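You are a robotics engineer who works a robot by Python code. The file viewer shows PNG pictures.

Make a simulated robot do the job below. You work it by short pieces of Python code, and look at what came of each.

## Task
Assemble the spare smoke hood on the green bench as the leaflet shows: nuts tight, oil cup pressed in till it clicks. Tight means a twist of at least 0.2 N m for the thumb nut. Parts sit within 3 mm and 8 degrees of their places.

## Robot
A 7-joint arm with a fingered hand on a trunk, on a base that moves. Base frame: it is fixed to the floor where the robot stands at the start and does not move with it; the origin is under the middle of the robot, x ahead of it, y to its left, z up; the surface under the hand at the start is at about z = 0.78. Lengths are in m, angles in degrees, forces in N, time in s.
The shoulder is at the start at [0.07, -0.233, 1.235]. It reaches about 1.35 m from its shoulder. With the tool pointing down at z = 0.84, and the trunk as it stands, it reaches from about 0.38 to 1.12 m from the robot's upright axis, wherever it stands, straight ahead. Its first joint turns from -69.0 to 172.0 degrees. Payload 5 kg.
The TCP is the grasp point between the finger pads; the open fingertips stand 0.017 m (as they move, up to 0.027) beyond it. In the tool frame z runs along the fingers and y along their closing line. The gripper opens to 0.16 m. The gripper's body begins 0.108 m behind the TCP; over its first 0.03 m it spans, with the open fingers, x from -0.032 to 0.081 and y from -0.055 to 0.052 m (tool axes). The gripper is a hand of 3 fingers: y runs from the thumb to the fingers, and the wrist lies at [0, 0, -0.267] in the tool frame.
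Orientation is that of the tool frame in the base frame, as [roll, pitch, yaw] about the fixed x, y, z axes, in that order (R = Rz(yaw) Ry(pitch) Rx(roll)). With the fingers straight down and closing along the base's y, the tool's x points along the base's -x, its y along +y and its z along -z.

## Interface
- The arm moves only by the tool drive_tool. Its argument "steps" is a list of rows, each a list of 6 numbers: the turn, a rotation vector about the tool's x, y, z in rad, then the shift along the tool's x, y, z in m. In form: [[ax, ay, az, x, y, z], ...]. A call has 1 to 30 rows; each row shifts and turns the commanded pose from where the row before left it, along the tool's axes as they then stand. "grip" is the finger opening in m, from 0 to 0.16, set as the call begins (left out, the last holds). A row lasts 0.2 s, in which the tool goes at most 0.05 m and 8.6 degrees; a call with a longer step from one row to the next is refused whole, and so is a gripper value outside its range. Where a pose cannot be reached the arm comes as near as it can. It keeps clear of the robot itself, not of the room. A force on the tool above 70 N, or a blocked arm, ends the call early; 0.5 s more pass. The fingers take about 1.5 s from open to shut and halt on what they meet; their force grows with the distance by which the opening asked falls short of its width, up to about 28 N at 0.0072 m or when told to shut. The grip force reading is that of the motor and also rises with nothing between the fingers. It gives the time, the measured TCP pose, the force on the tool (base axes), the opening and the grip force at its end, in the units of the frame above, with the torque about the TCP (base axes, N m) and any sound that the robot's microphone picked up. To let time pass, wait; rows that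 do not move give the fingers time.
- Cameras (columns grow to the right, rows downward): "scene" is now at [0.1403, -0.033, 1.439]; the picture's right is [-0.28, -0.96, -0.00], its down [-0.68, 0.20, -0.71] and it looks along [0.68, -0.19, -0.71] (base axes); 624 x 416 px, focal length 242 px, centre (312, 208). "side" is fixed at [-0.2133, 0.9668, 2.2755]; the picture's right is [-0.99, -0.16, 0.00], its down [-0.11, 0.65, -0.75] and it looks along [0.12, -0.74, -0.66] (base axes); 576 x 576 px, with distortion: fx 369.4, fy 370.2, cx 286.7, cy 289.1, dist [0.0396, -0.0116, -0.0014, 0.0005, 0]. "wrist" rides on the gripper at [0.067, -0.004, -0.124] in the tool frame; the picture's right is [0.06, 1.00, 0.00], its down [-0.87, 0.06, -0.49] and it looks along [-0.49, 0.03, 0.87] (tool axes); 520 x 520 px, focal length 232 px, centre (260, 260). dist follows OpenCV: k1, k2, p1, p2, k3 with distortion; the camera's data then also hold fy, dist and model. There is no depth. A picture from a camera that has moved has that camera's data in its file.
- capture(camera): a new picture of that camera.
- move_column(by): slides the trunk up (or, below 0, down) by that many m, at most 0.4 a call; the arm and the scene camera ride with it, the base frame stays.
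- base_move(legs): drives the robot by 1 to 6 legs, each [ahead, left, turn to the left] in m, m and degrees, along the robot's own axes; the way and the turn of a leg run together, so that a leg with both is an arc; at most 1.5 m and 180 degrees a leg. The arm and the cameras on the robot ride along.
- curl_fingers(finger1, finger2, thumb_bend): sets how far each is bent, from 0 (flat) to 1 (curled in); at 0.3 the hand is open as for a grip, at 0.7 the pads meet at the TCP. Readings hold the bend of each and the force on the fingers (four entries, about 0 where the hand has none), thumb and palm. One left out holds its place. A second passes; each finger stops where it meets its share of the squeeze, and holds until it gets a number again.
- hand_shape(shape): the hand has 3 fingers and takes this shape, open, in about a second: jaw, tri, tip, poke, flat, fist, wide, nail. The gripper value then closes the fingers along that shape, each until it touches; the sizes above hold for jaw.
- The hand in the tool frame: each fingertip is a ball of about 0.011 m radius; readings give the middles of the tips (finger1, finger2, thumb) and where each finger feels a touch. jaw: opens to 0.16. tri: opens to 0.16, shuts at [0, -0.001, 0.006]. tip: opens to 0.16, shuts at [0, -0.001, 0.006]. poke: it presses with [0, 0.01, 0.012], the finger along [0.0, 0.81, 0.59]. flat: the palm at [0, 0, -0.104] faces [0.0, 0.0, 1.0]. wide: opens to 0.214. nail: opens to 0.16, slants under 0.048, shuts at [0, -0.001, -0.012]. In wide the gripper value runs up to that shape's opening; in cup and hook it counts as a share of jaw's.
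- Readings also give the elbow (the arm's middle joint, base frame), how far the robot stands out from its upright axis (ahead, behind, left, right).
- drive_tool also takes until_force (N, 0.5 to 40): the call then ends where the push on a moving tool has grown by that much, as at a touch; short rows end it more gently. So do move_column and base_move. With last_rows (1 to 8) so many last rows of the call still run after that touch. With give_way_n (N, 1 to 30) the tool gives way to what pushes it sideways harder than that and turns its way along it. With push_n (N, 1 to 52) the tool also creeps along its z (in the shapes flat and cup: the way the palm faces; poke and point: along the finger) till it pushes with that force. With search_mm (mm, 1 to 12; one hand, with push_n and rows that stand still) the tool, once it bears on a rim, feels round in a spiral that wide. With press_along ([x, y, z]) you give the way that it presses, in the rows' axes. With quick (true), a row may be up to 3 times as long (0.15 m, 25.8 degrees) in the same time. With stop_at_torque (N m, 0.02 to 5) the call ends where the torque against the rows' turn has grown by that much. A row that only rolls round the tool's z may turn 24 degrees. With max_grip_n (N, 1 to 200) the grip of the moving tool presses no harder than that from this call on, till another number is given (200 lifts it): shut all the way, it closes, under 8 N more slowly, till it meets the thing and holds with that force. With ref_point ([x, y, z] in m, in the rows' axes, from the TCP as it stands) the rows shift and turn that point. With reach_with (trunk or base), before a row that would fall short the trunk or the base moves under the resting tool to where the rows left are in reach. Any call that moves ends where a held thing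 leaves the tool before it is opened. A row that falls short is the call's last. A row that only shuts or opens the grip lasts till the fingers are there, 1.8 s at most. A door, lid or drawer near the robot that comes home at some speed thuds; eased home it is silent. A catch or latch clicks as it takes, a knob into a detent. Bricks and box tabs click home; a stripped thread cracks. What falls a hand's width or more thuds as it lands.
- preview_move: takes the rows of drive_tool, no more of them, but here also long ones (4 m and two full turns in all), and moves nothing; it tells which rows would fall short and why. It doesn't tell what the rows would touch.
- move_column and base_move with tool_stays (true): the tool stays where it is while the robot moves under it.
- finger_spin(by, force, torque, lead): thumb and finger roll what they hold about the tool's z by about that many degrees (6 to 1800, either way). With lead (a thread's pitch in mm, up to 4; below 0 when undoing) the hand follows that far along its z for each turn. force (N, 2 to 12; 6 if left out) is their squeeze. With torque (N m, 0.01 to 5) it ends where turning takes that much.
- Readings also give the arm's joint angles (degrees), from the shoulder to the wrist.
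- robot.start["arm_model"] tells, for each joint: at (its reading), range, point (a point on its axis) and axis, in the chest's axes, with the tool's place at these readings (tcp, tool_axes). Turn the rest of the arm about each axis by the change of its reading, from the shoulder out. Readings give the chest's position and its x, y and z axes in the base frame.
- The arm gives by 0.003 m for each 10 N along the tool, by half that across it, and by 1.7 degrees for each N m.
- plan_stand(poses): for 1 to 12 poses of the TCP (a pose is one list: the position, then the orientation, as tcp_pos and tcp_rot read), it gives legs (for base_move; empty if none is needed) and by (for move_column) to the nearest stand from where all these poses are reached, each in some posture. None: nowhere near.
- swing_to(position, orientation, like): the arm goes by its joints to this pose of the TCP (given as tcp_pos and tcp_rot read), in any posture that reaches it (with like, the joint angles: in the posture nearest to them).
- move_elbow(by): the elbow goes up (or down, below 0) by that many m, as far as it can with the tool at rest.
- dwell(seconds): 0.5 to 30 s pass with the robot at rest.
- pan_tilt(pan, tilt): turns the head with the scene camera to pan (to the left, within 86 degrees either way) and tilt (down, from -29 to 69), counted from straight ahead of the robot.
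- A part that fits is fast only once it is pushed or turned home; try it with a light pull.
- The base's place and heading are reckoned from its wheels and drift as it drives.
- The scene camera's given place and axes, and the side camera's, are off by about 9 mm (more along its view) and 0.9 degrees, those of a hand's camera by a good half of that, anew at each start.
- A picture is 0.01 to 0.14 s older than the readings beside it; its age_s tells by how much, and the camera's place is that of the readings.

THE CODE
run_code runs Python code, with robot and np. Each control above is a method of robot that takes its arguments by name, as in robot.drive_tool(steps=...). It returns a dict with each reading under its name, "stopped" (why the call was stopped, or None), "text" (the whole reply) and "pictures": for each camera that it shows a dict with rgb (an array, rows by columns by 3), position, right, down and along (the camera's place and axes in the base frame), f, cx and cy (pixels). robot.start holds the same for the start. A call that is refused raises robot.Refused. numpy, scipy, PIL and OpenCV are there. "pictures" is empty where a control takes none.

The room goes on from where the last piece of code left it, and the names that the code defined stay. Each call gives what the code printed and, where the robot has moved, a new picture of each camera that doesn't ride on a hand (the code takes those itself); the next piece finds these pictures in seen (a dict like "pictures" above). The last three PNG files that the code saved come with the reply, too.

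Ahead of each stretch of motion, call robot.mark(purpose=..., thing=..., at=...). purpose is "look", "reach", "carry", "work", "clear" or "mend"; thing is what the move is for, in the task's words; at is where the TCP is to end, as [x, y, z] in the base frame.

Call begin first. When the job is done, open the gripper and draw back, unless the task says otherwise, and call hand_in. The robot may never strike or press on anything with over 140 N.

Request:
begin()

```text
The code runs in /workdir/runs/start0.
time_s: 0.0
tcp_pos: [0.5534, -0.5789, 1.1291]
tcp_rot: [180.0, -0.2, -180.0]
wrist_force: [-0.7, -0.2, 0.3]
wrist_torque: [0.0, -0.02, 0.04]
grip_width: 0.1598
finger_force: 0.2
shape: jaw
bend: [0.3, 0.3, 0.3]
finger forces: [0.0, 0.0, 0.0, 0.1, 0.0, 0.0]
fingertips: [[0.0143, 0.0903, 0.0076], [-0.0155, 0.0894, 0.007], [-0.0004, -0.0915, 0.0042]]
joint angles: [-5.1, 124.5, 8.8, 116.4, -75.4, 31.2, 34.8]
elbow: [0.1353, -0.6894, 1.5531]
trunk travel left (down, up): [-0.625, 0.315]
robot x, y, heading: [0.0012, -0.0012, -0.1]
stands out: [0.615, 0.28, 0.28, 0.802]
chest position: [0.0021, -0.0067, 1.2348]
chest axes: [[1.0, 0.0, -0.0024], [0.0, 1.0, 0.0056], [0.0024, -0.0056, 1.0]]
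head pan, tilt: [-16.0, 44.9]
at 0 s; pictures: scene, side
```

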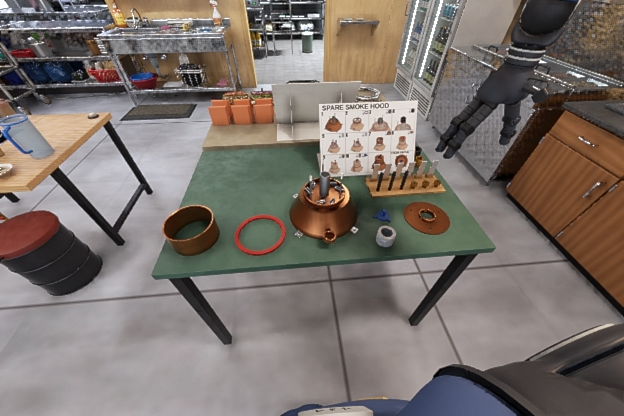

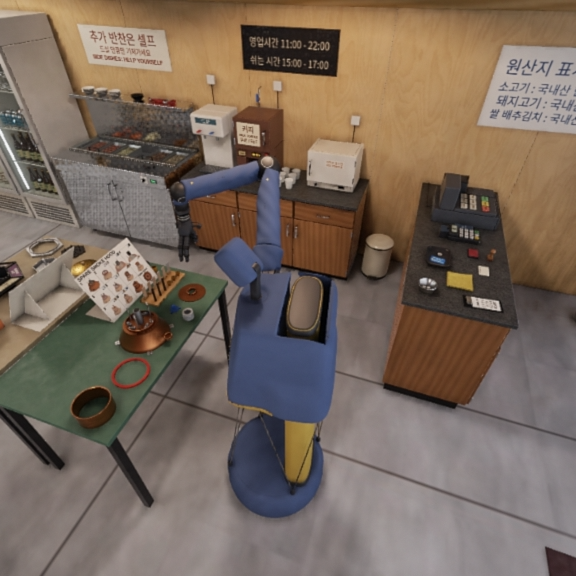

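```python
from PIL import Image
import cv2
print(robot.start.keys())
for k,v in robot.start.items():
    if k not in('pictures','text'): print(k,v)
P=robot.start['pictures']
for k,v in P.items():
    print(k,{a:b for a,b in v.items() if a!='rgb'})
def crop(p,box,s,name):
    im=Image.fromarray(p['rgb'] if isinstance(p,dict) else p).crop(box)
    im=im.resize((int(im.width*s),int(im.height*s)),Image.BICUBIC); im.save(name)
crop(P['scene'],(280,80,480,270),5,'a.png')
w=robot.capture(camera='wrist')
print(w.keys())
print(w['text'])
w=w['pictures']['wrist']
print({a:b for a,b in w.items() if a!='rgb'})
crop(w,(0,0,520,520),2,'b.png')
crop(P['side'],(40,220,240,440),5,'c.png')
```

```text
dict_keys(['stopped', 'text', 'time_s', 'tcp_pos', 'tcp_rot', 'wrist_force', 'wrist_torque', 'grip_width', 'finger_force', 'shape', 'bend', 'finger forces', 'fingertips', 'joint angles', 'elbow', 'trunk travel left (down, up)', 'robot x, y, heading', 'stands out', 'chest position', 'chest axes', 'head pan, tilt', 'pictures', 'arm_model'])
stopped None
time_s 0.0
tcp_pos [0.5534, -0.5789, 1.1291]
tcp_rot [180.0, -0.2, -180.0]
wrist_force [-0.7, -0.2, 0.3]
wrist_torque [0.0, -0.02, 0.04]
grip_width 0.1598
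finger_force 0.2
shape jaw
bend [0.3, 0.3, 0.3]
finger forces [0.0, 0.0, 0.0, 0.1, 0.0, 0.0]
fingertips [[0.0143, 0.0903, 0.0076], [-0.0155, 0.0894, 0.007], [-0.0004, -0.0915, 0.0042]]
joint angles [-5.1, 124.5, 8.8, 116.4, -75.4, 31.2, 34.8]
elbow [0.1353, -0.6894, 1.5531]
trunk travel left (down, up) [-0.625, 0.315]
robot x, y, heading [0.0012, -0.0012, -0.1]
stands out [0.615, 0.28, 0.28, 0.802]
chest position [0.0021, -0.0067, 1.2348]
chest axes [[1.0, 0.0, -0.0024], [0.0, 1.0, 0.0056], [0.0024, -0.0056, 1.0]]
head pan, tilt [-16.0, 44.9]
arm_model {'at': [-5.12, 124.51, 8.84, 116.4, -75.36, 31.24, 34.81], 'range': [[-66.0, 170.0], [-23.0, 147.0], [-147.0, 147.0], [2.0, 144.0], [-84.0, 84.0], [-115.0, 115.0], [-172.0, 172.0]], 'point': [[0.067, -0.1384, 0.0015], [0.067, -0.2263, 0.002], [0.0753, -0.3646, 0.0978], [0.1322, -0.684, 0.3231], [0.5195, -0.5223, 0.2508], [0.5477, -0.5632, 0.1707], [0.5479, -0.5637, 0.1157]], 'axis': [[0.0, -1.0, 0.0056], [-0.9962, 0.0005, 0.0869], [0.0492, -0.8208, 0.5691], [-0.0824, 0.5645, 0.8213], [0.4866, -0.6964, 0.5274], [0.8207, 0.5714, -0.0027], [0.0036, -0.01, -0.9999]], 'slides': [False, False, False, False, False, False, False], 'tcp': [0.5486, -0.5659, -0.096], 'tool_axes': [[-1.0, -0.0007, -0.0036], [-0.0007, 0.9999, -0.01], [0.0036, -0.01, -0.9999]]}
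scene {'position': array([ 0.1403, -0.033 ,  1.439 ]), 'right': array([-0.2761, -0.9611, -0.0047]), 'down': array([-0.6807,  0.199 , -0.7051]), 'along': array([ 0.6786, -0.1914, -0.7091]), 'f': 242.2, 'cx': 312.0, 'cy': 208.0, 'age_s': 0.026}
wrist {'position': array([ 0.4878, -0.5812,  1.2531]), 'right': array([-0.0622,  0.9981,  0.0011]), 'down': array([0.8701, 0.0537, 0.49  ]), 'along': array([ 0.4889,  0.0313, -0.8717]), 'f': 232.3, 'cx': 260.0, 'cy': 260.0, 'age_s': 0.037}
side {'position': array([-0.2133,  0.9668,  2.2755]), 'right': array([-0.9871, -0.1604,  0.    ]), 'down': array([-0.1056,  0.6497, -0.7528]), 'along': array([ 0.1207, -0.743 , -0.6583]), 'f': 369.4, 'cx': 286.7, 'cy': 289.1, 'fy': 370.2, 'dist': array([ 0.0396, -0.0116, -0.0014,  0.0005,  0.    ]), 'model': 'radial', 'age_s': 0.043}
dict_keys(['stopped', 'text', 'taken', 'pictures'])
taken
{'position': array([ 0.4878, -0.5812,  1.2531]), 'right': array([-0.0622,  0.9981,  0.0011]), 'down': array([0.8701, 0.0537, 0.49  ]), 'along': array([ 0.4889,  0.0313, -0.8717]), 'f': 232.3, 'cx': 260.0, 'cy': 260.0, 'age_s': 0.037}
at 0 s; pictures: a.png, b.png, c.png
```

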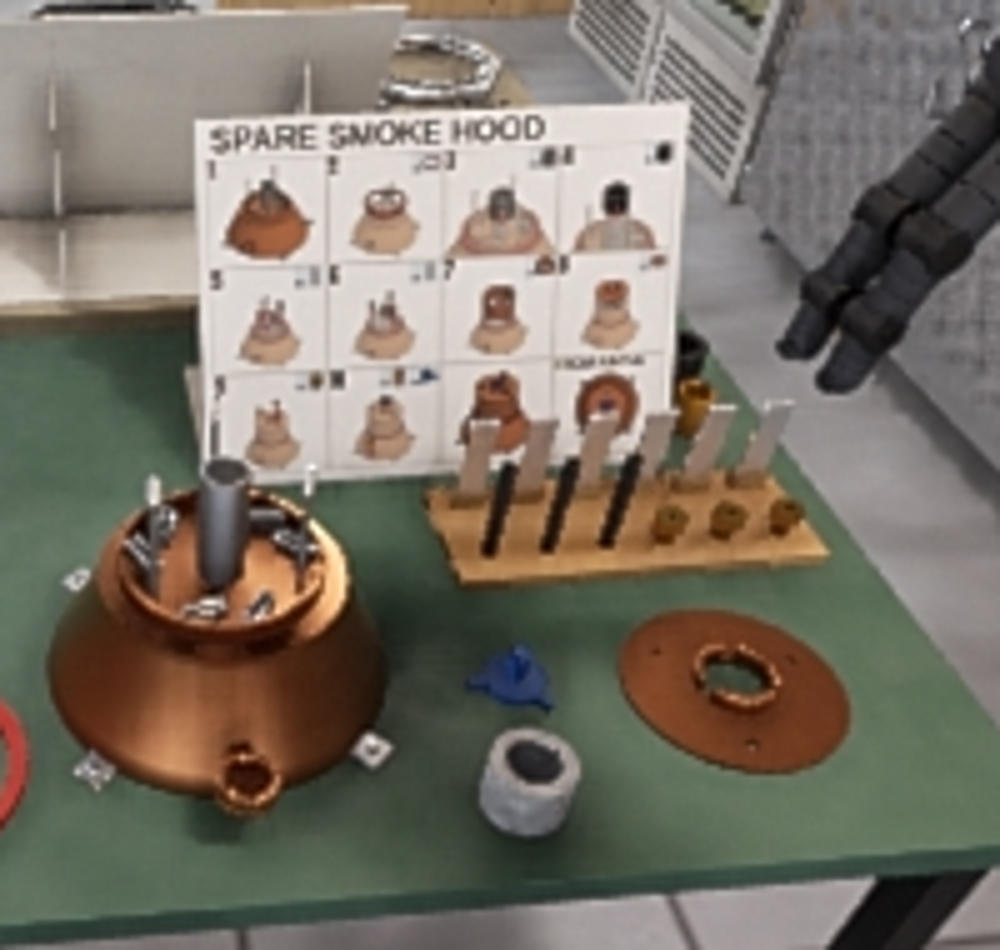

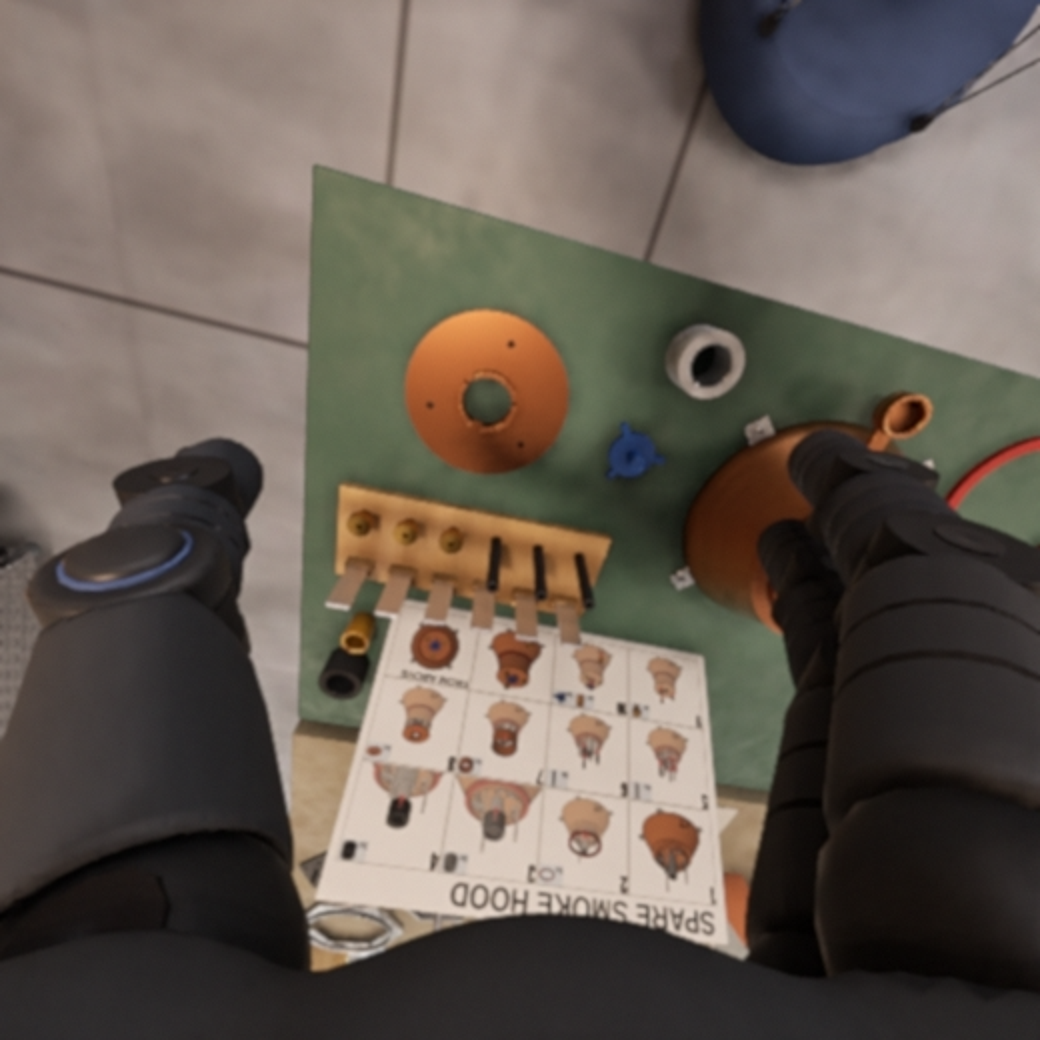

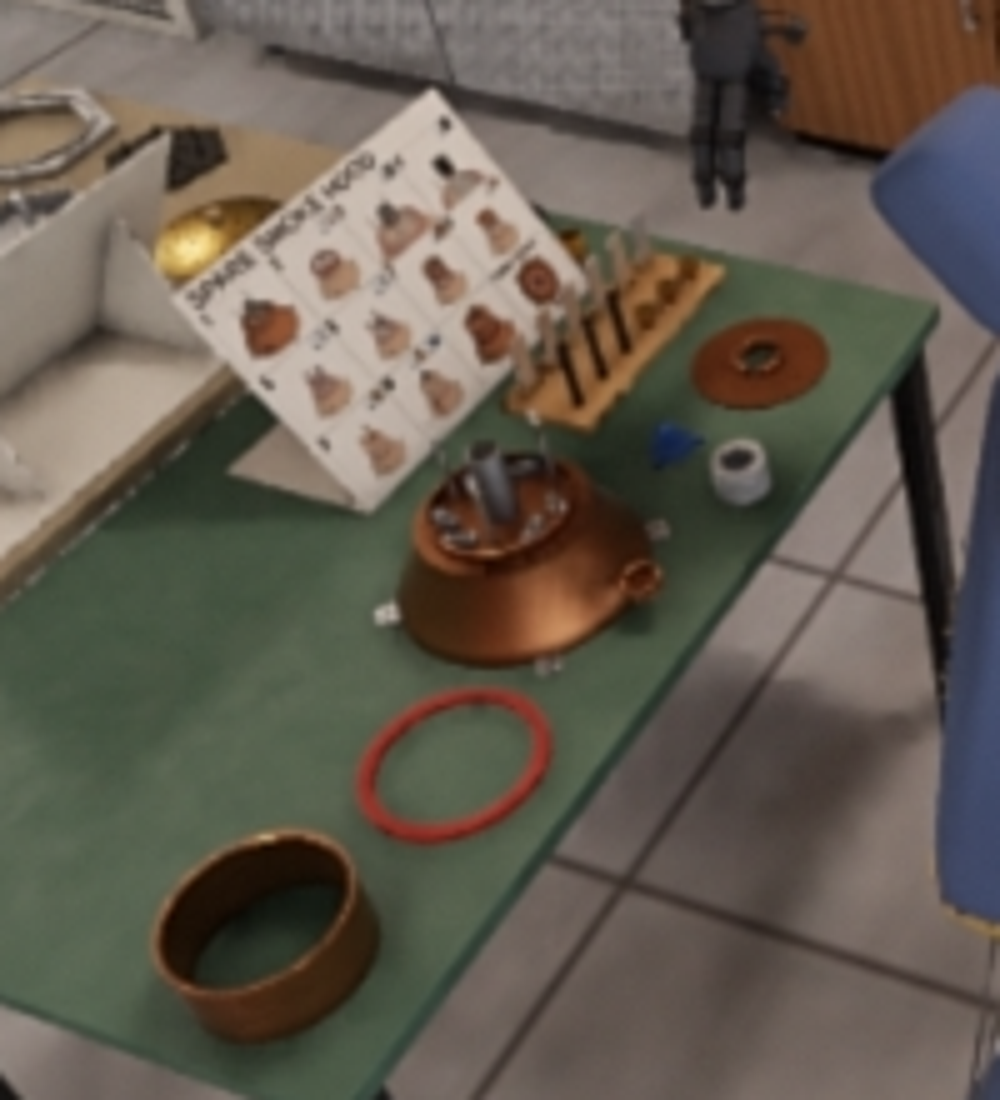

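```python
from scipy.spatial.transform import Rotation as Rot
np.set_printoptions(precision=4,suppress=True)
def ray(p,u,v):
    x=(u-p['cx'])/p['f']; y=(v-p['cy'])/p.get('fy',p['f'])
    if 'dist' in p:
        q=cv2.undistortPoints(np.array([[[u,v]]],float),np.array([[p['f'],0,p['cx']],[0,p['fy'],p['cy']],[0,0,1]]),np.array(p['dist']))[0,0]; x,y=q
    d=np.array(p['along'])+x*np.array(p['right'])+y*np.array(p['down'])
    return np.array(p['position']),d/np.linalg.norm(d)
def onz(p,u,v,z):
    o,d=ray(p,u,v); return o+d*(z-o[2])/d[2]
def proj(p,X):
    X=np.atleast_2d(X)-np.array(p['position'])
    x=X@np.array(p['right']);y=X@np.array(p['down']);z=X@np.array(p['along'])
    x=x/z;y=y/z
    if 'dist' in p:
        k1,k2,p1,p2,k3=p['dist']; r2=x*x+y*y; s=1+k1*r2+k2*r2*r2
        x,y=x*s+2*p1*x*y+p2*(r2+2*x*x),y*s+p1*(r2+2*y*y)+2*p2*x*y
    return np.stack([p['cx']+p['f']*x,p['cy']+p.get('fy',p['f'])*y],1).squeeze()
def tri(obs):
    A=np.zeros((3,3));b=np.zeros(3);R=[]
    for p,u,v in obs:
        o,d=ray(p,u,v);M=np.eye(3)-np.outer(d,d);A+=M;b+=M@o;R.append((M,o))
    X=np.linalg.solve(A,b)
    return X,[round(float(np.linalg.norm(M@(X-o))),4) for M,o in R]
S0=P['scene'];D0=P['side'];W0=w
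a=lambda x,y:(S0,280+x/5,80+y/5)
b=lambda x,y:(W0,x/2,y/2)
c=lambda x,y:(D0,40+x/5,220+y/5)
for n,o in dict(corner=[(S0,496,249),b(314,165),c(938,307)],lid=[a(737,680),b(488,400),c(760,355)],grey=[a(531,757),b(712,362),c(738,457)],blue=[a(518,655),b(634,455),c(673,435)],
  cupring=[a(248,775),b(908,412),c(640,577)],TL=[a(196,121),b(728,948),c(173,293)],TR=[a(690,102),b(318,895),c(433,89)],BL=[a(205,487),b(704,657),c(366,513)],
  post=[a(226,468),c(486,447)],nut3=[a(787,512),b(360,523)],nut1=[a(670,518),b(450,541)],rod1=[a(508,466),b(589,603)],rod3=[a(634,457),b(493,587)],black=[a(690,340),b(340,683)],ycup=[a(696,388),b(355,642)],
  ring=[(S0,260,234),c(455,765)],sleeve=[(S0,188,221),c(258,912)]).items():
    print(n,*tri(o))
crop(S0,(150,160,380,290),5,'a.png')
im=Image.fromarray(W0['rgb']).rotate(180); crop(np.array(im),(140,30,380,290),5,'b.png')
```

```text
corner [ 0.4346 -0.7542  0.765 ] [0.0073, 0.0061, 0.0122]
lid [ 0.6164 -0.6062  0.7832] [0.0071, 0.0024, 0.0091]
grey [ 0.5626 -0.4024  0.8195] [0.0028, 0.0049, 0.0073]
blue [ 0.6645 -0.4501  0.796 ] [0.0048, 0.0052, 0.0064]
cupring [ 0.5946 -0.2131  0.8273] [0.0059, 0.0053, 0.0087]
TL [ 1.1013 -0.3287  1.0432] [0.0125, 0.0071, 0.0069]
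TR [ 1.0353 -0.747   1.033 ] [0.0123, 0.0065, 0.0071]
BL [ 0.9598 -0.2961  0.7747] [0.0117, 0.0053, 0.008]
post [ 0.7605 -0.2554  0.9437] [0.0015, 0.0015]
nut3 [ 0.7531 -0.7446  0.8006] [0.0032, 0.0032]
nut1 [ 0.7683 -0.6434  0.8052] [0.0026, 0.0026]
rod1 [ 0.7883 -0.4918  0.877 ] [0.0033, 0.0033]
rod3 [ 0.7738 -0.5912  0.8758] [0.0042, 0.0042]
black [ 0.9667 -0.7808  0.8358] [0.0058, 0.0058]
ycup [ 0.919  -0.7636  0.8142] [0.0039, 0.0039]
ring [ 0.719  -0.0019  0.7592] [0.0017, 0.0017]
sleeve [0.7671 0.2172 0.8407] [0.002, 0.002]
at 0 s; pictures: a.png, b.png
```

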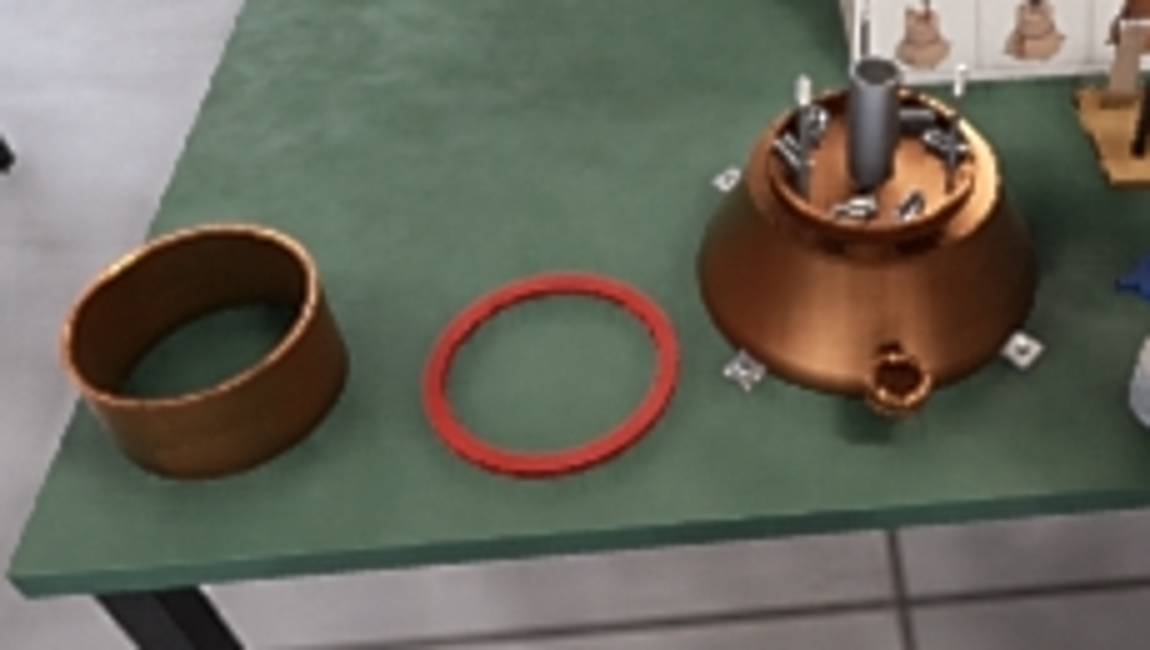

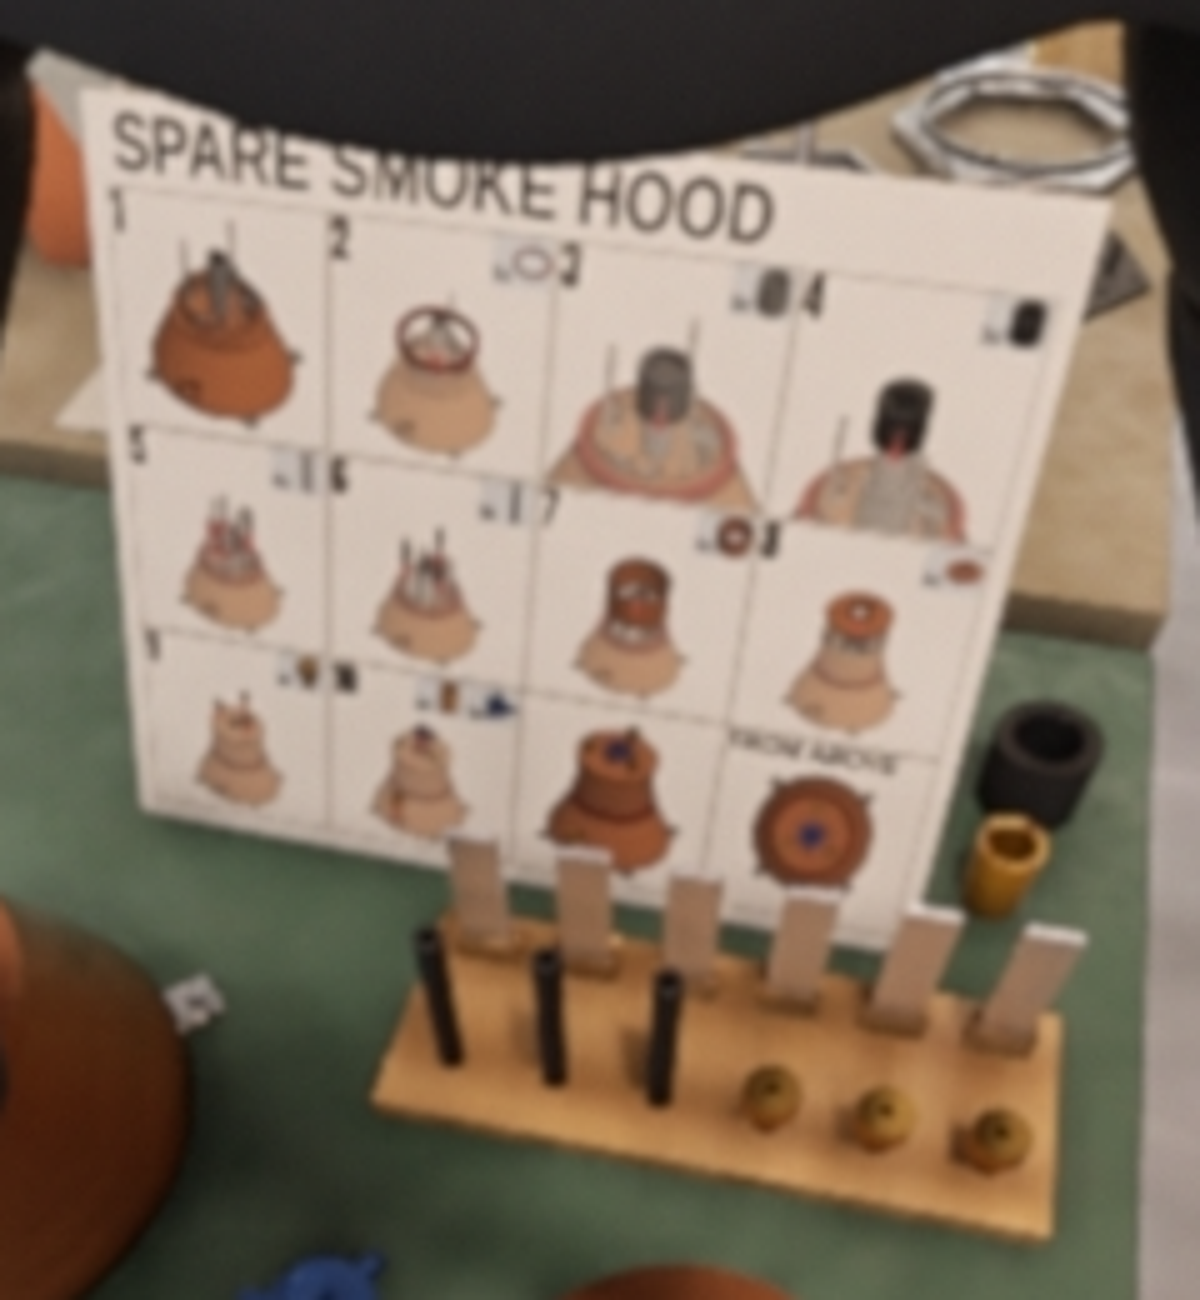

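```python
from scipy.spatial.transform import Slerp
import pickle,time
ST={'r':robot.start}
def RM(rpy): return Rot.from_euler('xyz',rpy,degrees=True).as_matrix()
def RPY(R): return Rot.from_matrix(R).as_euler('xyz',degrees=True)
def cur(): return np.array(ST['r']['tcp_pos']),RM(ST['r']['tcp_rot'])
R_DOWN=np.array([[-1,0,0],[0,1,0],[0,0,-1.]])
def Rz(a): return Rot.from_euler('z',a,degrees=True).as_matrix()
def Ry(a): return Rot.from_euler('y',a,degrees=True).as_matrix()
def Rx(a): return Rot.from_euler('x',a,degrees=True).as_matrix()
def RD(yaw=0,tilt=0): return Rz(yaw)@Ry(-tilt)@R_DOWN   # tilt>0: fingers lean forward
def rows_between(poses):
    rows=[]
    for (p0,R0),(p1,R1) in zip(poses[:-1],poses[1:]):
        rows.append([*map(float,Rot.from_matrix(R0.T@R1).as_rotvec()),*map(float,R0.T@(p1-p0))])
    return rows
def plan(wps,v=0.04,w=7.5,start=None,blend=0.03,ease=True):
    p0,R0=start if start is not None else cur()
    pts=[(p0,R0)]
    for wp in wps:
        pts.append((np.array(wp[0],float),wp[1] if wp[1] is not None else pts[-1][1]))
    # dense polyline in 'row' units
    D=[];RR=[]
    for (pa,Ra),(pb,Rb) in zip(pts[:-1],pts[1:]):
        rv=Rot.from_matrix(Ra.T@Rb).as_rotvec()
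        L=max(np.linalg.norm(pb-pa)/v,np.degrees(np.linalg.norm(rv))/w,1e-6)
        n=max(int(np.ceil(L*20)),1)
        for i in range(n):
            D.append(pa+(pb-pa)*i/n); RR.append(Ra@Rot.from_rotvec(rv*i/n).as_matrix())
    D.append(pts[-1][0]);RR.append(pts[-1][1]);D=np.array(D)
    if len(pts)>2 and blend>0:
        k=int(blend/v*20)
        D2=D.copy();N=len(D)
        for i in range(N):
            kk=min(k,i,N-1-i); D2[i]=D[i-kk:i+kk+1].mean(0)
        D=D2
    N=len(D)-1; L=N/20
    if ease and L>1.5:
        n=int(np.ceil(L+1.4)); sp=np.ones(n); sp[0]=sp[-1]=0.45
        if n>4: sp[1]=sp[-2]=0.85
        if sp.sum()<L: sp=np.insert(sp,n//2,1)
    else:
        sp=np.ones(max(int(np.ceil(L-1e-6)),1))
    s=np.concatenate([[0],np.cumsum(sp)])/sp.sum()*N
    poses=[]
    for x in s:
        i=min(int(x),N-1);f=x-i
        poses.append((D[i]*(1-f)+D[i+1]*f, RR[i]@Rot.from_rotvec(Rot.from_matrix(RR[i].T@RR[i+1]).as_rotvec()*f).as_matrix()))
    return rows_between(poses)
LOG=[]
def show(r):
    print('t',r['time_s'],'stop',r['stopped'],'pos',r['tcp_pos'],'rot',r['tcp_rot'],'F',r['wrist_force'],'T',r['wrist_torque'],'w',r['grip_width'],'ff',r['finger_force'],'J',r['joint angles'])
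    known=set(robot.start.keys())
    for k in r:
        if k not in known: print('   ',k,':',r[k])
def upd(r,quiet=False):
    if 'tcp_pos' in r: ST['r']=r
    LOG.append({k:v for k,v in r.items() if k!='pictures'})
    if not quiet: show(r)
    return r
def drive(rows,quiet=False,**kw):
    return upd(robot.drive_tool(steps=rows,**kw),quiet)
def go(wps,v=0.04,w=7.5,blend=0.03,ease=True,quiet=False,**kw):
    rows=plan(wps,v,w,blend=blend,ease=ease)
    while len(rows)>30:
        r=drive(rows[:30],quiet=True,**kw); rows=rows[30:]
        if r['stopped']: show(r); return r
    return drive(rows,quiet=quiet,**kw)
def prev(wps,start=None):
    p0,R0=cur()
    poses=[(p0,R0)]
    for p,R in wps: poses.append((np.array(p,float),R if R is not None else poses[-1][1]))
    r=robot.preview_move(steps=rows_between(poses)); print(r['text']); return r
PICS={}
def snap(name,cam='wrist'):
    p=dict(robot.capture(camera=cam)['pictures'][cam]); p['tcp']=cur(); p['tips']=np.array(ST['r']['fingertips']); p['cam']=cam; PICS[name]=p; return p
W0['tcp']=cur();W0['tips']=np.array(ST['r']['fingertips']);W0['cam']='wrist';PICS['w0']=W0
TL=np.array([1.1013,-0.3287,1.04]);TR=np.array([1.0353,-0.747,1.036]);BL=np.array([0.9598,-0.2961,0.778])
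ex=(TR-TL)/np.linalg.norm(TR-TL); ey=TL-BL; ey-=ex*(ey@ex); ey/=np.linalg.norm(ey); nn=np.cross(ex,ey); print(ex,ey,nn)
CAMT=np.array([0.067,-0.004,-0.124])
yawL=np.degrees(np.arctan2(-nn[1],-nn[0])); print(yawL)
RL=RD(yawL,32)
def lookpose(fx,fy,d):
    C=BL+ex*fx+ey*fy+nn*d
    return C-RL@CAMT
L1=lookpose(0.315,0.15,0.205);L2=lookpose(0.11,0.15,0.205);print(L1,L2)
prev([(L1,RL),(L2,RL),([0.72,-0.25,1.06],RD(-9)),([0.72,0,0.9],RD(-9)),([0.72,0,0.79],RD(-9))])
for pp in ([0.96,-0.78,0.83],[0.92,-0.76,0.81],[0.77,0.22,0.83],[0.56,-0.4,0.8],[0.75,-0.25,1.1]):
    prev([(np.array(pp)+[0,0,0.1],RD(-9)),(pp,RD(-9))])
```

```text
[-0.1558 -0.9877 -0.0094] [ 0.4765 -0.0836  0.8752] [-0.8652  0.1319  0.4837]
-8.667197366613827
[ 0.9265 -0.6072  0.9358] [ 0.9585 -0.4048  0.9377]
would fall short: row 4, 5 (row 4: joint 1, 2 at its end (1 is at the shoulder); short by 0.162 m and 0.0 degrees; another posture of the arm reaches the last pose; with reach_with the robot looks for a place from which the rows are in reach)
fingertips at the last pose, as now bent (base frame): [[0.719, 0.093, 0.785], [0.749, 0.088, 0.785], [0.706, -0.089, 0.787]]
would fall short: row 1, 2 (row 1: joint 1, 2 at its end (1 is at the shoulder); short by 0.034 m and 1.0 degrees; another posture of the arm reaches the last pose; with reach_with the robot looks for a place from which the rows are in reach)
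fingertips at the last pose, as now bent (base frame): [[0.96, -0.687, 0.826], [0.989, -0.692, 0.826], [0.946, -0.869, 0.828]]
would fall short: row 2 (row 2: joint 1, 2 at its end (1 is at the shoulder); short by 0.071 m and 0.0 degrees; another posture of the arm reaches the last pose; with reach_with the robot looks for a place from which the rows are in reach)
fingertips at the last pose, as now bent (base frame): [[0.92, -0.667, 0.806], [0.95, -0.672, 0.806], [0.906, -0.849, 0.808]]
would fall short: row 1, 2 (row 1: joint 1, 2 at its end (1 is at the shoulder); short by 0.357 m and 4.0 degrees; another posture of the arm reaches the last pose; with reach_with the robot looks for a place from which the rows are in reach)
fingertips at the last pose, as now bent (base frame): [[0.769, 0.313, 0.825], [0.799, 0.308, 0.825], [0.756, 0.131, 0.827]]
every row is in reach
fingertips at the last pose, as now bent (base frame): [[0.56, -0.307, 0.794], [0.589, -0.312, 0.795], [0.546, -0.489, 0.796]]
every row is in reach
fingertips at the last pose, as now bent (base frame): [[0.749, -0.157, 1.095], [0.778, -0.162, 1.095], [0.735, -0.339, 1.097]]
at 0 s; pictures: scene, side
```

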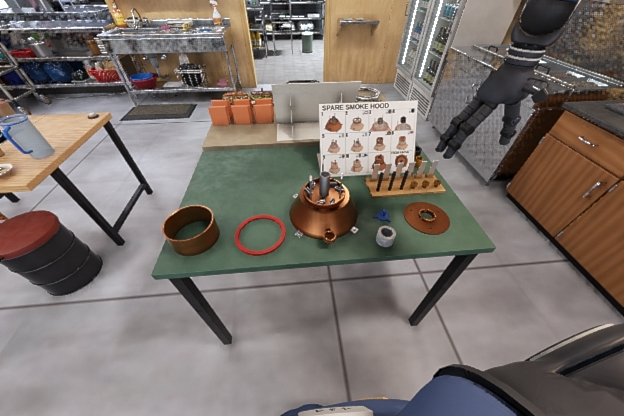

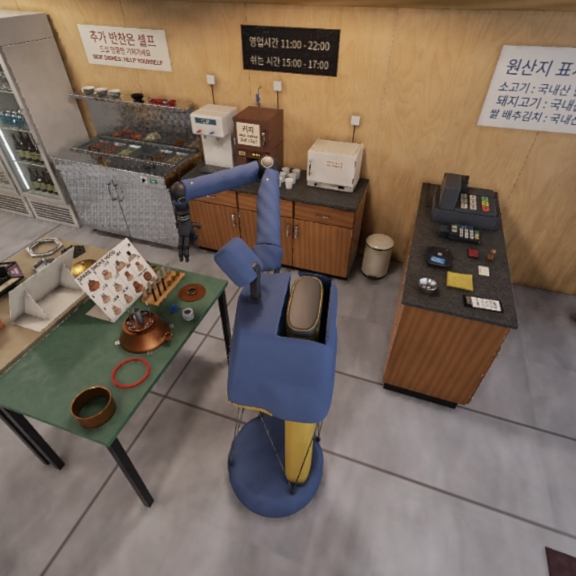

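```python
from scipy.optimize import least_squares
AM=robot.start['arm_model']
q0=np.array(AM['at']);QL=np.array(AM['range'])
def FK(q,chest=None):
    cp=np.array(ST['r']['chest position']) if chest is None else chest; cA=np.array(ST['r']['chest axes']).T
    R=np.eye(3);t=np.zeros(3);pts=[]
    for i in range(7):
        pt=np.array(AM['point'][i]);ax=np.array(AM['axis'][i]);ax=ax/np.linalg.norm(ax)
        pts.append(cp+cA@(R@pt+t))
        Ri=Rot.from_rotvec(ax*np.radians(q[i]-q0[i])).as_matrix()
        t=t+R@(pt-Ri@pt);R=R@Ri
    return cp+cA@(R@np.array(AM['tcp'])+t),cA@R@np.array(AM['tool_axes']).T,np.array(pts)
print(FK(q0))
def IK(p,R,qi,chest=None,wc=0.002):
    mid=QL.mean(1);half=(QL[:,1]-QL[:,0])/2
    def f(q):
        a,B,_=FK(q,chest)
        return np.concatenate([(a-p)*10,Rot.from_matrix(B@R.T).as_rotvec()*3,wc*10*((q-mid)/half)**3])
    s=least_squares(f,np.clip(qi,QL[:,0]+.1,QL[:,1]-.1),bounds=(QL[:,0],QL[:,1]),max_nfev=80)
    return s.x,np.linalg.norm(s.fun[:3])/10,np.degrees(np.linalg.norm(s.fun[3:6])/3)
rng=np.random.default_rng(0)
for pp in ([0.72,0,0.79],[0.77,0.22,0.83],[0.75,-0.25,1.0],[0.96,-0.78,0.83],[0.56,-0.4,0.8],[0.76,-0.74,0.8]):
    print(pp)
    seen_=[]
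    for i in range(8):
        q,e,er=IK(np.array(pp),RD(-9),rng.uniform(QL[:,0],QL[:,1])*0.7+0.3*QL.mean(1))
        if e<0.005 and er<1 and not any(np.abs(q-s).max()<15 for s in seen_):
            seen_.append(q);print('   ',q.round(0),FK(q)[2][3])
```

```text
(array([ 0.5505, -0.5721,  1.1343]), array([[-1.    , -0.0007,  0.0012],
       [-0.0007,  1.    , -0.0044],
       [-0.0012, -0.0044, -1.    ]]), array([[ 0.0691, -0.1451,  1.2354],
       [ 0.0691, -0.233 ,  1.2354],
       [ 0.0776, -0.3718,  1.3304],
       [ 0.1351, -0.6925,  1.5538],
       [ 0.5222, -0.5304,  1.4814],
       [ 0.5502, -0.5709,  1.401 ],
       [ 0.5503, -0.571 ,  1.346 ]]))
[0.72, 0, 0.79]
    [ 103.   17. -119.  102.  -63.    7.   92.] [ 0.6061 -0.3669  1.338 ]
[0.77, 0.22, 0.83]
    [ 103.   -5. -117.   79.  -64.   18.   94.] [ 0.6144 -0.1506  1.3481]
[0.75, -0.25, 1.0]
    [ 125.   37. -127.  106.  -69.   22.   73.] [ 0.4631 -0.5508  1.4816]
[0.96, -0.78, 0.83]
    [ 66.  31.  17.  26. -35. -97. -82.] [ 0.5181 -0.534   1.0782]
[0.56, -0.4, 0.8]
    [ 105.   66. -120.  126.  -73.   -4.   67.] [ 0.3252 -0.7317  1.2865]
    [119. -15. 139. 127.  41.   1.  89.] [ 0.5631 -0.1157  1.4784]
[0.76, -0.74, 0.8]
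    [104.  12. 123.  75.  59.  22. 100.] [ 0.601  -0.3807  1.3453]
    [ 101.   64. -119.   71.  -73.   11.   17.] [ 0.347  -0.7211  1.2725]
    [-58. 130.  13.  78. -43.  30.  35.] [ 0.3987 -0.6582  1.401 ]
at 0 s; pictures: none, as the robot has not moved
```

```python
keys={'L1':(L1,RL),'L2':(L2,RL),'ring':([0.72,0,0.79],RD(-9)),'sleeve':([0.77,0.22,0.83],RD(-9)),'sleeveUp':([0.77,0.22,1.1],RD(-9)),'hood':([0.75,-0.25,0.92],RD(-9)),'hoodUp':([0.75,-0.25,1.12],RD(-9)),'black':([0.96,-0.78,0.82],RD(-9)),'blackUp':([0.96,-0.78,1.0],RD(-9)),'grey':([0.56,-0.4,0.8],RD(-9)),'nut':([0.755,-0.745,0.8],RD(-9)),'lid':([0.62,-0.6,0.79],RD(-9)),'vane':([0.85,-0.5,0.86],RD(-9))}
for qi in ([103,40,-119,102,-63,7,92],[40,50,0,90,-45,-90,-70],[80,50,-60,90,-70,-50,20]):
    print(qi)
    for k,(p,R) in keys.items():
        q,e,er=IK(np.array(p),R,np.array(qi,float))
        print('  ',k,q.round(0),round(e,4),round(er,1),FK(q)[2][3])
try:
    r=robot.plan_stand(poses=[[*map(float,p),*map(float,RPY(R))] for p,R in list(keys.values())[1:]]);print(r['text'])
except Exception as e: print(e)
```

```text
[103, 40, -119, 102, -63, 7, 92]
   L1 [ 94.  65. -94.  88. -61. -14.  28.] 0.0 0.0 [ 0.3385 -0.727   1.2506]
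   L2 [ 100.   51. -104.   93.  -63.  -19.   48.] 0.0 0.0 [ 0.4448 -0.6481  1.2933]
   ring [ 103.   17. -119.  102.  -63.    7.   92.] 0.0 0.0 [ 0.6061 -0.3669  1.3379]
   sleeve [ 103.   -5. -117.   79.  -64.   18.   94.] 0.0 0.0 [ 0.6144 -0.1506  1.3481]
   sleeveUp [ 127.   -6. -119.   79.  -64.   42.   95.] 0.0 0.0 [ 0.5253 -0.1424  1.5524]
   hood [ 117.   39. -125.  106.  -68.   15.   73.] 0.0 0.0 [ 0.4876 -0.5597  1.4225]
   hoodUp [ 136.   34. -130.  104.  -71.   33.   71.] 0.0 0.0 [ 0.42   -0.5266  1.5633]
   black [  91.   32. -147.   17.  -63.   53.    8.] 0.0113 2.8 [ 0.5572 -0.5121  1.209 ]
   blackUp [ 104.   32. -147.   19.  -78.   50.   -3.] 0.0175 4.4 [ 0.5482 -0.5165  1.3186]
   grey [ 105.   66. -120.  126.  -73.   -4.   67.] 0.0 0.0 [ 0.3252 -0.7317  1.2865]
   nut [ 101.   64. -119.   72.  -73.   11.   17.] 0.0 0.0 [ 0.3419 -0.724   1.2717]
   lid [ 101.   76. -114.  105.  -76.   -1.   38.] 0.0 0.0 [ 0.2426 -0.7682  1.2533]
   vane [ 108.   48. -125.   80.  -71.   16.   41.] 0.0 0.0 [ 0.4572 -0.6268  1.3411]
[40, 50, 0, 90, -45, -90, -70]
   L1 [ 87.  65. -84.  87. -65. -17.  26.] 0.0 0.0 [ 0.3386 -0.7271  1.2234]
   L2 [  38.    7.    8.   98.    6. -104.  -97.] 0.0 0.0 [ 0.4395 -0.3053  0.8177]
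   ring [  18.   -6.  -19.  109.    0. -115.  -61.] 0.045 13.3 [ 0.2736 -0.1599  0.716 ]
   sleeve [  32.  -19.  -27.   87.    0. -115.  -48.] 0.0374 8.8 [ 0.3768 -0.0342  0.808 ]
   sleeveUp [  44.  -23.  -25.   93.    2. -115.  -49.] 0.1032 26.8 [0.4474 0.0009 0.8903]
   hood [  21.    1.    1.  118.   -0. -115.  -82.] 0.0783 24.1 [ 0.3064 -0.2389  0.725 ]
   hoodUp [  31.    1.    1.  123.    0. -115.  -82.] 0.1251 39.0 [ 0.3934 -0.2412  0.7753]
   black [ 66.  31.  17.  26. -33. -96. -83.] 0.0 0.0 [ 0.5171 -0.5331  1.0738]
   blackUp [  74.   30.   20.   32.  -33. -111.  -84.] 0.0 0.0 [ 0.5391 -0.5276  1.1394]
   grey [  -0.   -0.   19.  133.   -0. -115. -100.] 0.0567 17.7 [ 0.1016 -0.2441  0.6735]
   nut [  33.   22.   30.   81.   -0. -115. -118.] 0.0238 5.1 [ 0.3743 -0.4608  0.8209]
   lid [  13.    9.   33.  114.   -0. -115. -115.] 0.0472 14.3 [ 0.2244 -0.3365  0.7043]
   vane [  35.   11.   15.   90.   -0. -115. -100.] 0.0473 11.7 [ 0.4131 -0.3506  0.8056]
[80, 50, -60, 90, -70, -50, 20]
   L1 [ 94.  65. -94.  88. -61. -14.  28.] 0.0 0.0 [ 0.3385 -0.727   1.2506]
   L2 [ 100.   51. -104.   93.  -63.  -19.   48.] 0.0 0.0 [ 0.4448 -0.6481  1.2933]
   ring [ 103.   17. -119.  102.  -63.    7.   92.] 0.0 0.0 [ 0.6061 -0.3669  1.3379]
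   sleeve [ 103.   -5. -117.   79.  -64.   18.   94.] 0.0 0.0 [ 0.6144 -0.1506  1.3481]
   sleeveUp [ 127.   -6. -119.   79.  -64.   42.   95.] 0.0 0.0 [ 0.5253 -0.1424  1.5524]
   hood [ 117.   39. -125.  106.  -68.   15.   73.] 0.0 0.0 [ 0.4876 -0.5597  1.4225]
   hoodUp [ 136.   34. -130.  104.  -71.   33.   71.] 0.0 0.0 [ 0.42   -0.5266  1.5633]
   black [  91.   32. -147.   17.  -63.   53.    8.] 0.0113 2.8 [ 0.5572 -0.5121  1.209 ]
   blackUp [ 104.   32. -147.   19.  -78.   50.   -3.] 0.0175 4.4 [ 0.5482 -0.5165  1.3186]
   grey [ 105.   66. -120.  126.  -73.   -4.   67.] 0.0 0.0 [ 0.3252 -0.7317  1.2865]
   nut [ 101.   64. -119.   72.  -73.   11.   17.] 0.0 0.0 [ 0.3419 -0.724   1.2717]
   lid [ 101.   76. -114.  105.  -76.   -1.   38.] 0.0 0.0 [ 0.2426 -0.7682  1.2533]
   vane [ 108.   48. -125.   80.  -71.   16.   41.] 0.0 0.0 [ 0.4572 -0.6268  1.3411]
legs: [[0.15, -0.15, 0.0]]
by: 0.1
at 0 s; pictures: scene, side
```

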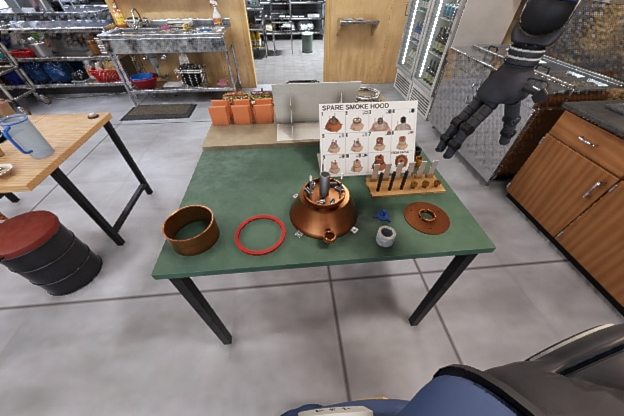

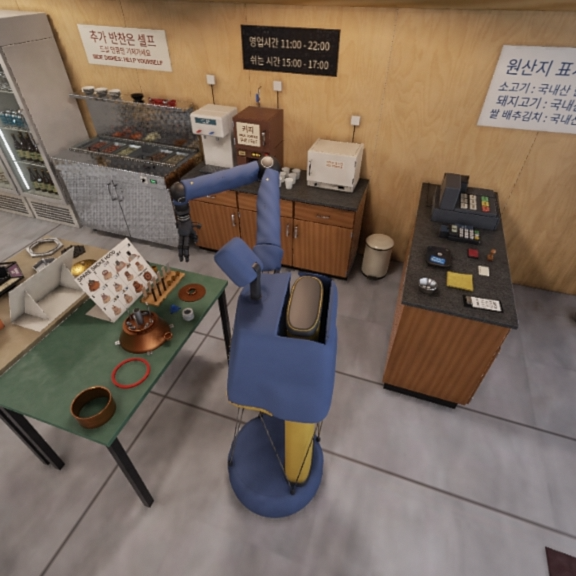

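```python
ch=np.array(ST['r']['chest position'])+[0.09,-0.03,0]
for k,(p,R) in keys.items():
    q,e,er=IK(np.array(p),R,np.array([103,40,-119,102,-63,7,92.]),chest=ch)
    print('  ',k,q.round(0),round(e,4),round(er,1))
pa=np.array([0.75,-0.59,1.09])
qa,e,er=IK(pa,RL,np.array([103,40,-119,102,-63,7,92.]),chest=ch);print(qa,e,er)
robot.mark(purpose='look',thing='leaflet',at=[*map(float,L1)])
r=upd(robot.base_move(legs=[[0.09,-0.03,0]]));print(r['text'])
r=upd(robot.swing_to(position=[*map(float,pa)],orientation=[*map(float,RPY(RL))],like=[*map(float,qa)]));print(r['text'])
p=snap('w1');crop(np.array(Image.fromarray(p['rgb']).rotate(180)),(0,0,520,520),2,'a.png')
```

```text
L1 [ 95.  72. -95. 103. -64. -18.  35.] 0.0 0.0
   L2 [ 105.   55. -108.  108.  -65.  -22.   58.] 0.0 0.0
   ring [ 103.   15. -119.  113.  -62.    3.  104.] 0.0 0.0
   sleeve [ 105.   -6. -115.   89.  -64.   15.  105.] 0.0 0.0
   sleeveUp [ 129.   -5. -114.   90.  -62.   39.  106.] 0.0 0.0
   hood [ 118.   41. -123.  119.  -68.   12.   84.] 0.0 0.0
   hoodUp [ 139.   38. -126.  117.  -71.   31.   81.] 0.0 0.0
   black [  99.   48. -125.   47.  -73.   23.    9.] 0.0 0.0
   blackUp [ 116.   45. -140.   48.  -79.   34.    8.] 0.0 0.0
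   grey [ 105.   68. -121.  138.  -74.   -9.   76.] 0.0 0.0
   nut [ 102.   74. -116.   88.  -76.    4.   23.] 0.0 0.0
   lid [  93.   83. -104.  118.  -80.   -5.   43.] 0.0 0.0
   vane [ 111.   55. -125.   97.  -72.   10.   49.] 0.0 0.0
[ 123.5149   84.0723 -102.4973  124.4031  -84.       -9.3805   47.6035] 2.1783722411657663e-05 0.005978130247608595
t 1.6 stop None pos [0.6457, -0.6103, 1.1276] rot [180.0, -0.3, -180.0] F [0.5, 0.1, -0.6] T [0.0, 0.05, -0.02] w 0.1598 ff 0.2 J [-5.2, 124.5, 8.9, 116.3, -75.4, 31.4, 34.8]
time_s: 1.6
tcp_pos: [0.6457, -0.6103, 1.1276]
tcp_rot: [180.0, -0.3, -180.0]
wrist_force: [0.5, 0.1, -0.6]
wrist_torque: [0.0, 0.05, -0.02]
grip_width: 0.1598
finger_force: 0.2
shape: jaw
bend: [0.3, 0.3, 0.3]
finger forces: [0.0, 0.0, 0.1, 0.1, 0.0, 0.1]
fingertips: [[0.0151, 0.0904, 0.0058], [-0.0152, 0.0901, 0.0065], [-0.0004, -0.0915, 0.0042]]
joint angles: [-5.2, 124.5, 8.9, 116.3, -75.4, 31.4, 34.8]
elbow: [0.2258, -0.7246, 1.5528]
trunk travel left (down, up): [-0.625, 0.315]
robot x, y, heading: [0.0935, -0.029, -0.1]
stands out: [0.617, 0.28, 0.28, 0.802]
chest position: [0.0941, -0.0391, 1.234]
chest axes: [[1.0, -0.0013, -0.0034], [0.0013, 1.0, 0.0058], [0.0034, -0.0058, 1.0]]
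head pan, tilt: [-16.0, 44.9]
t 13.1 stop None pos [0.7505, -0.5903, 1.0905] rot [179.7, 32.0, 170.9] F [-0.1, 0.0, -0.5] T [0.03, -0.04, 0.02] w 0.1599 ff 0.0 J [106.8, 84.4, -86.7, 125.8, -84.5, -11.6, 48.8]
time_s: 13.1
tcp_pos: [0.7505, -0.5903, 1.0905]
tcp_rot: [179.7, 32.0, 170.9]
wrist_force: [-0.1, 0.0, -0.5]
wrist_torque: [0.03, -0.04, 0.02]
grip_width: 0.1599
finger_force: 0.0
shape: jaw
bend: [0.3, 0.3, 0.3]
finger forces: [0.0, 0.1, 0.0, 0.0, 0.0, 0.1]
fingertips: [[0.0151, 0.0904, 0.0058], [-0.0152, 0.0901, 0.0065], [-0.0004, -0.0915, 0.0042]]
joint angles: [106.8, 84.4, -86.7, 125.8, -84.5, -11.6, 48.8]
elbow: [0.2484, -0.8194, 1.2867]
trunk travel left (down, up): [-0.625, 0.315]
robot x, y, heading: [0.0931, -0.0289, -0.1]
stands out: [0.706, 0.28, 0.28, 0.882]
chest position: [0.0927, -0.0391, 1.2582]
chest axes: [[1.0, -0.0017, -0.0025], [0.0017, 1.0, 0.0059], [0.0025, -0.0059, 1.0]]
head pan, tilt: [-16.0, 44.9]
at 13 s; pictures: scene, side, a.png
```

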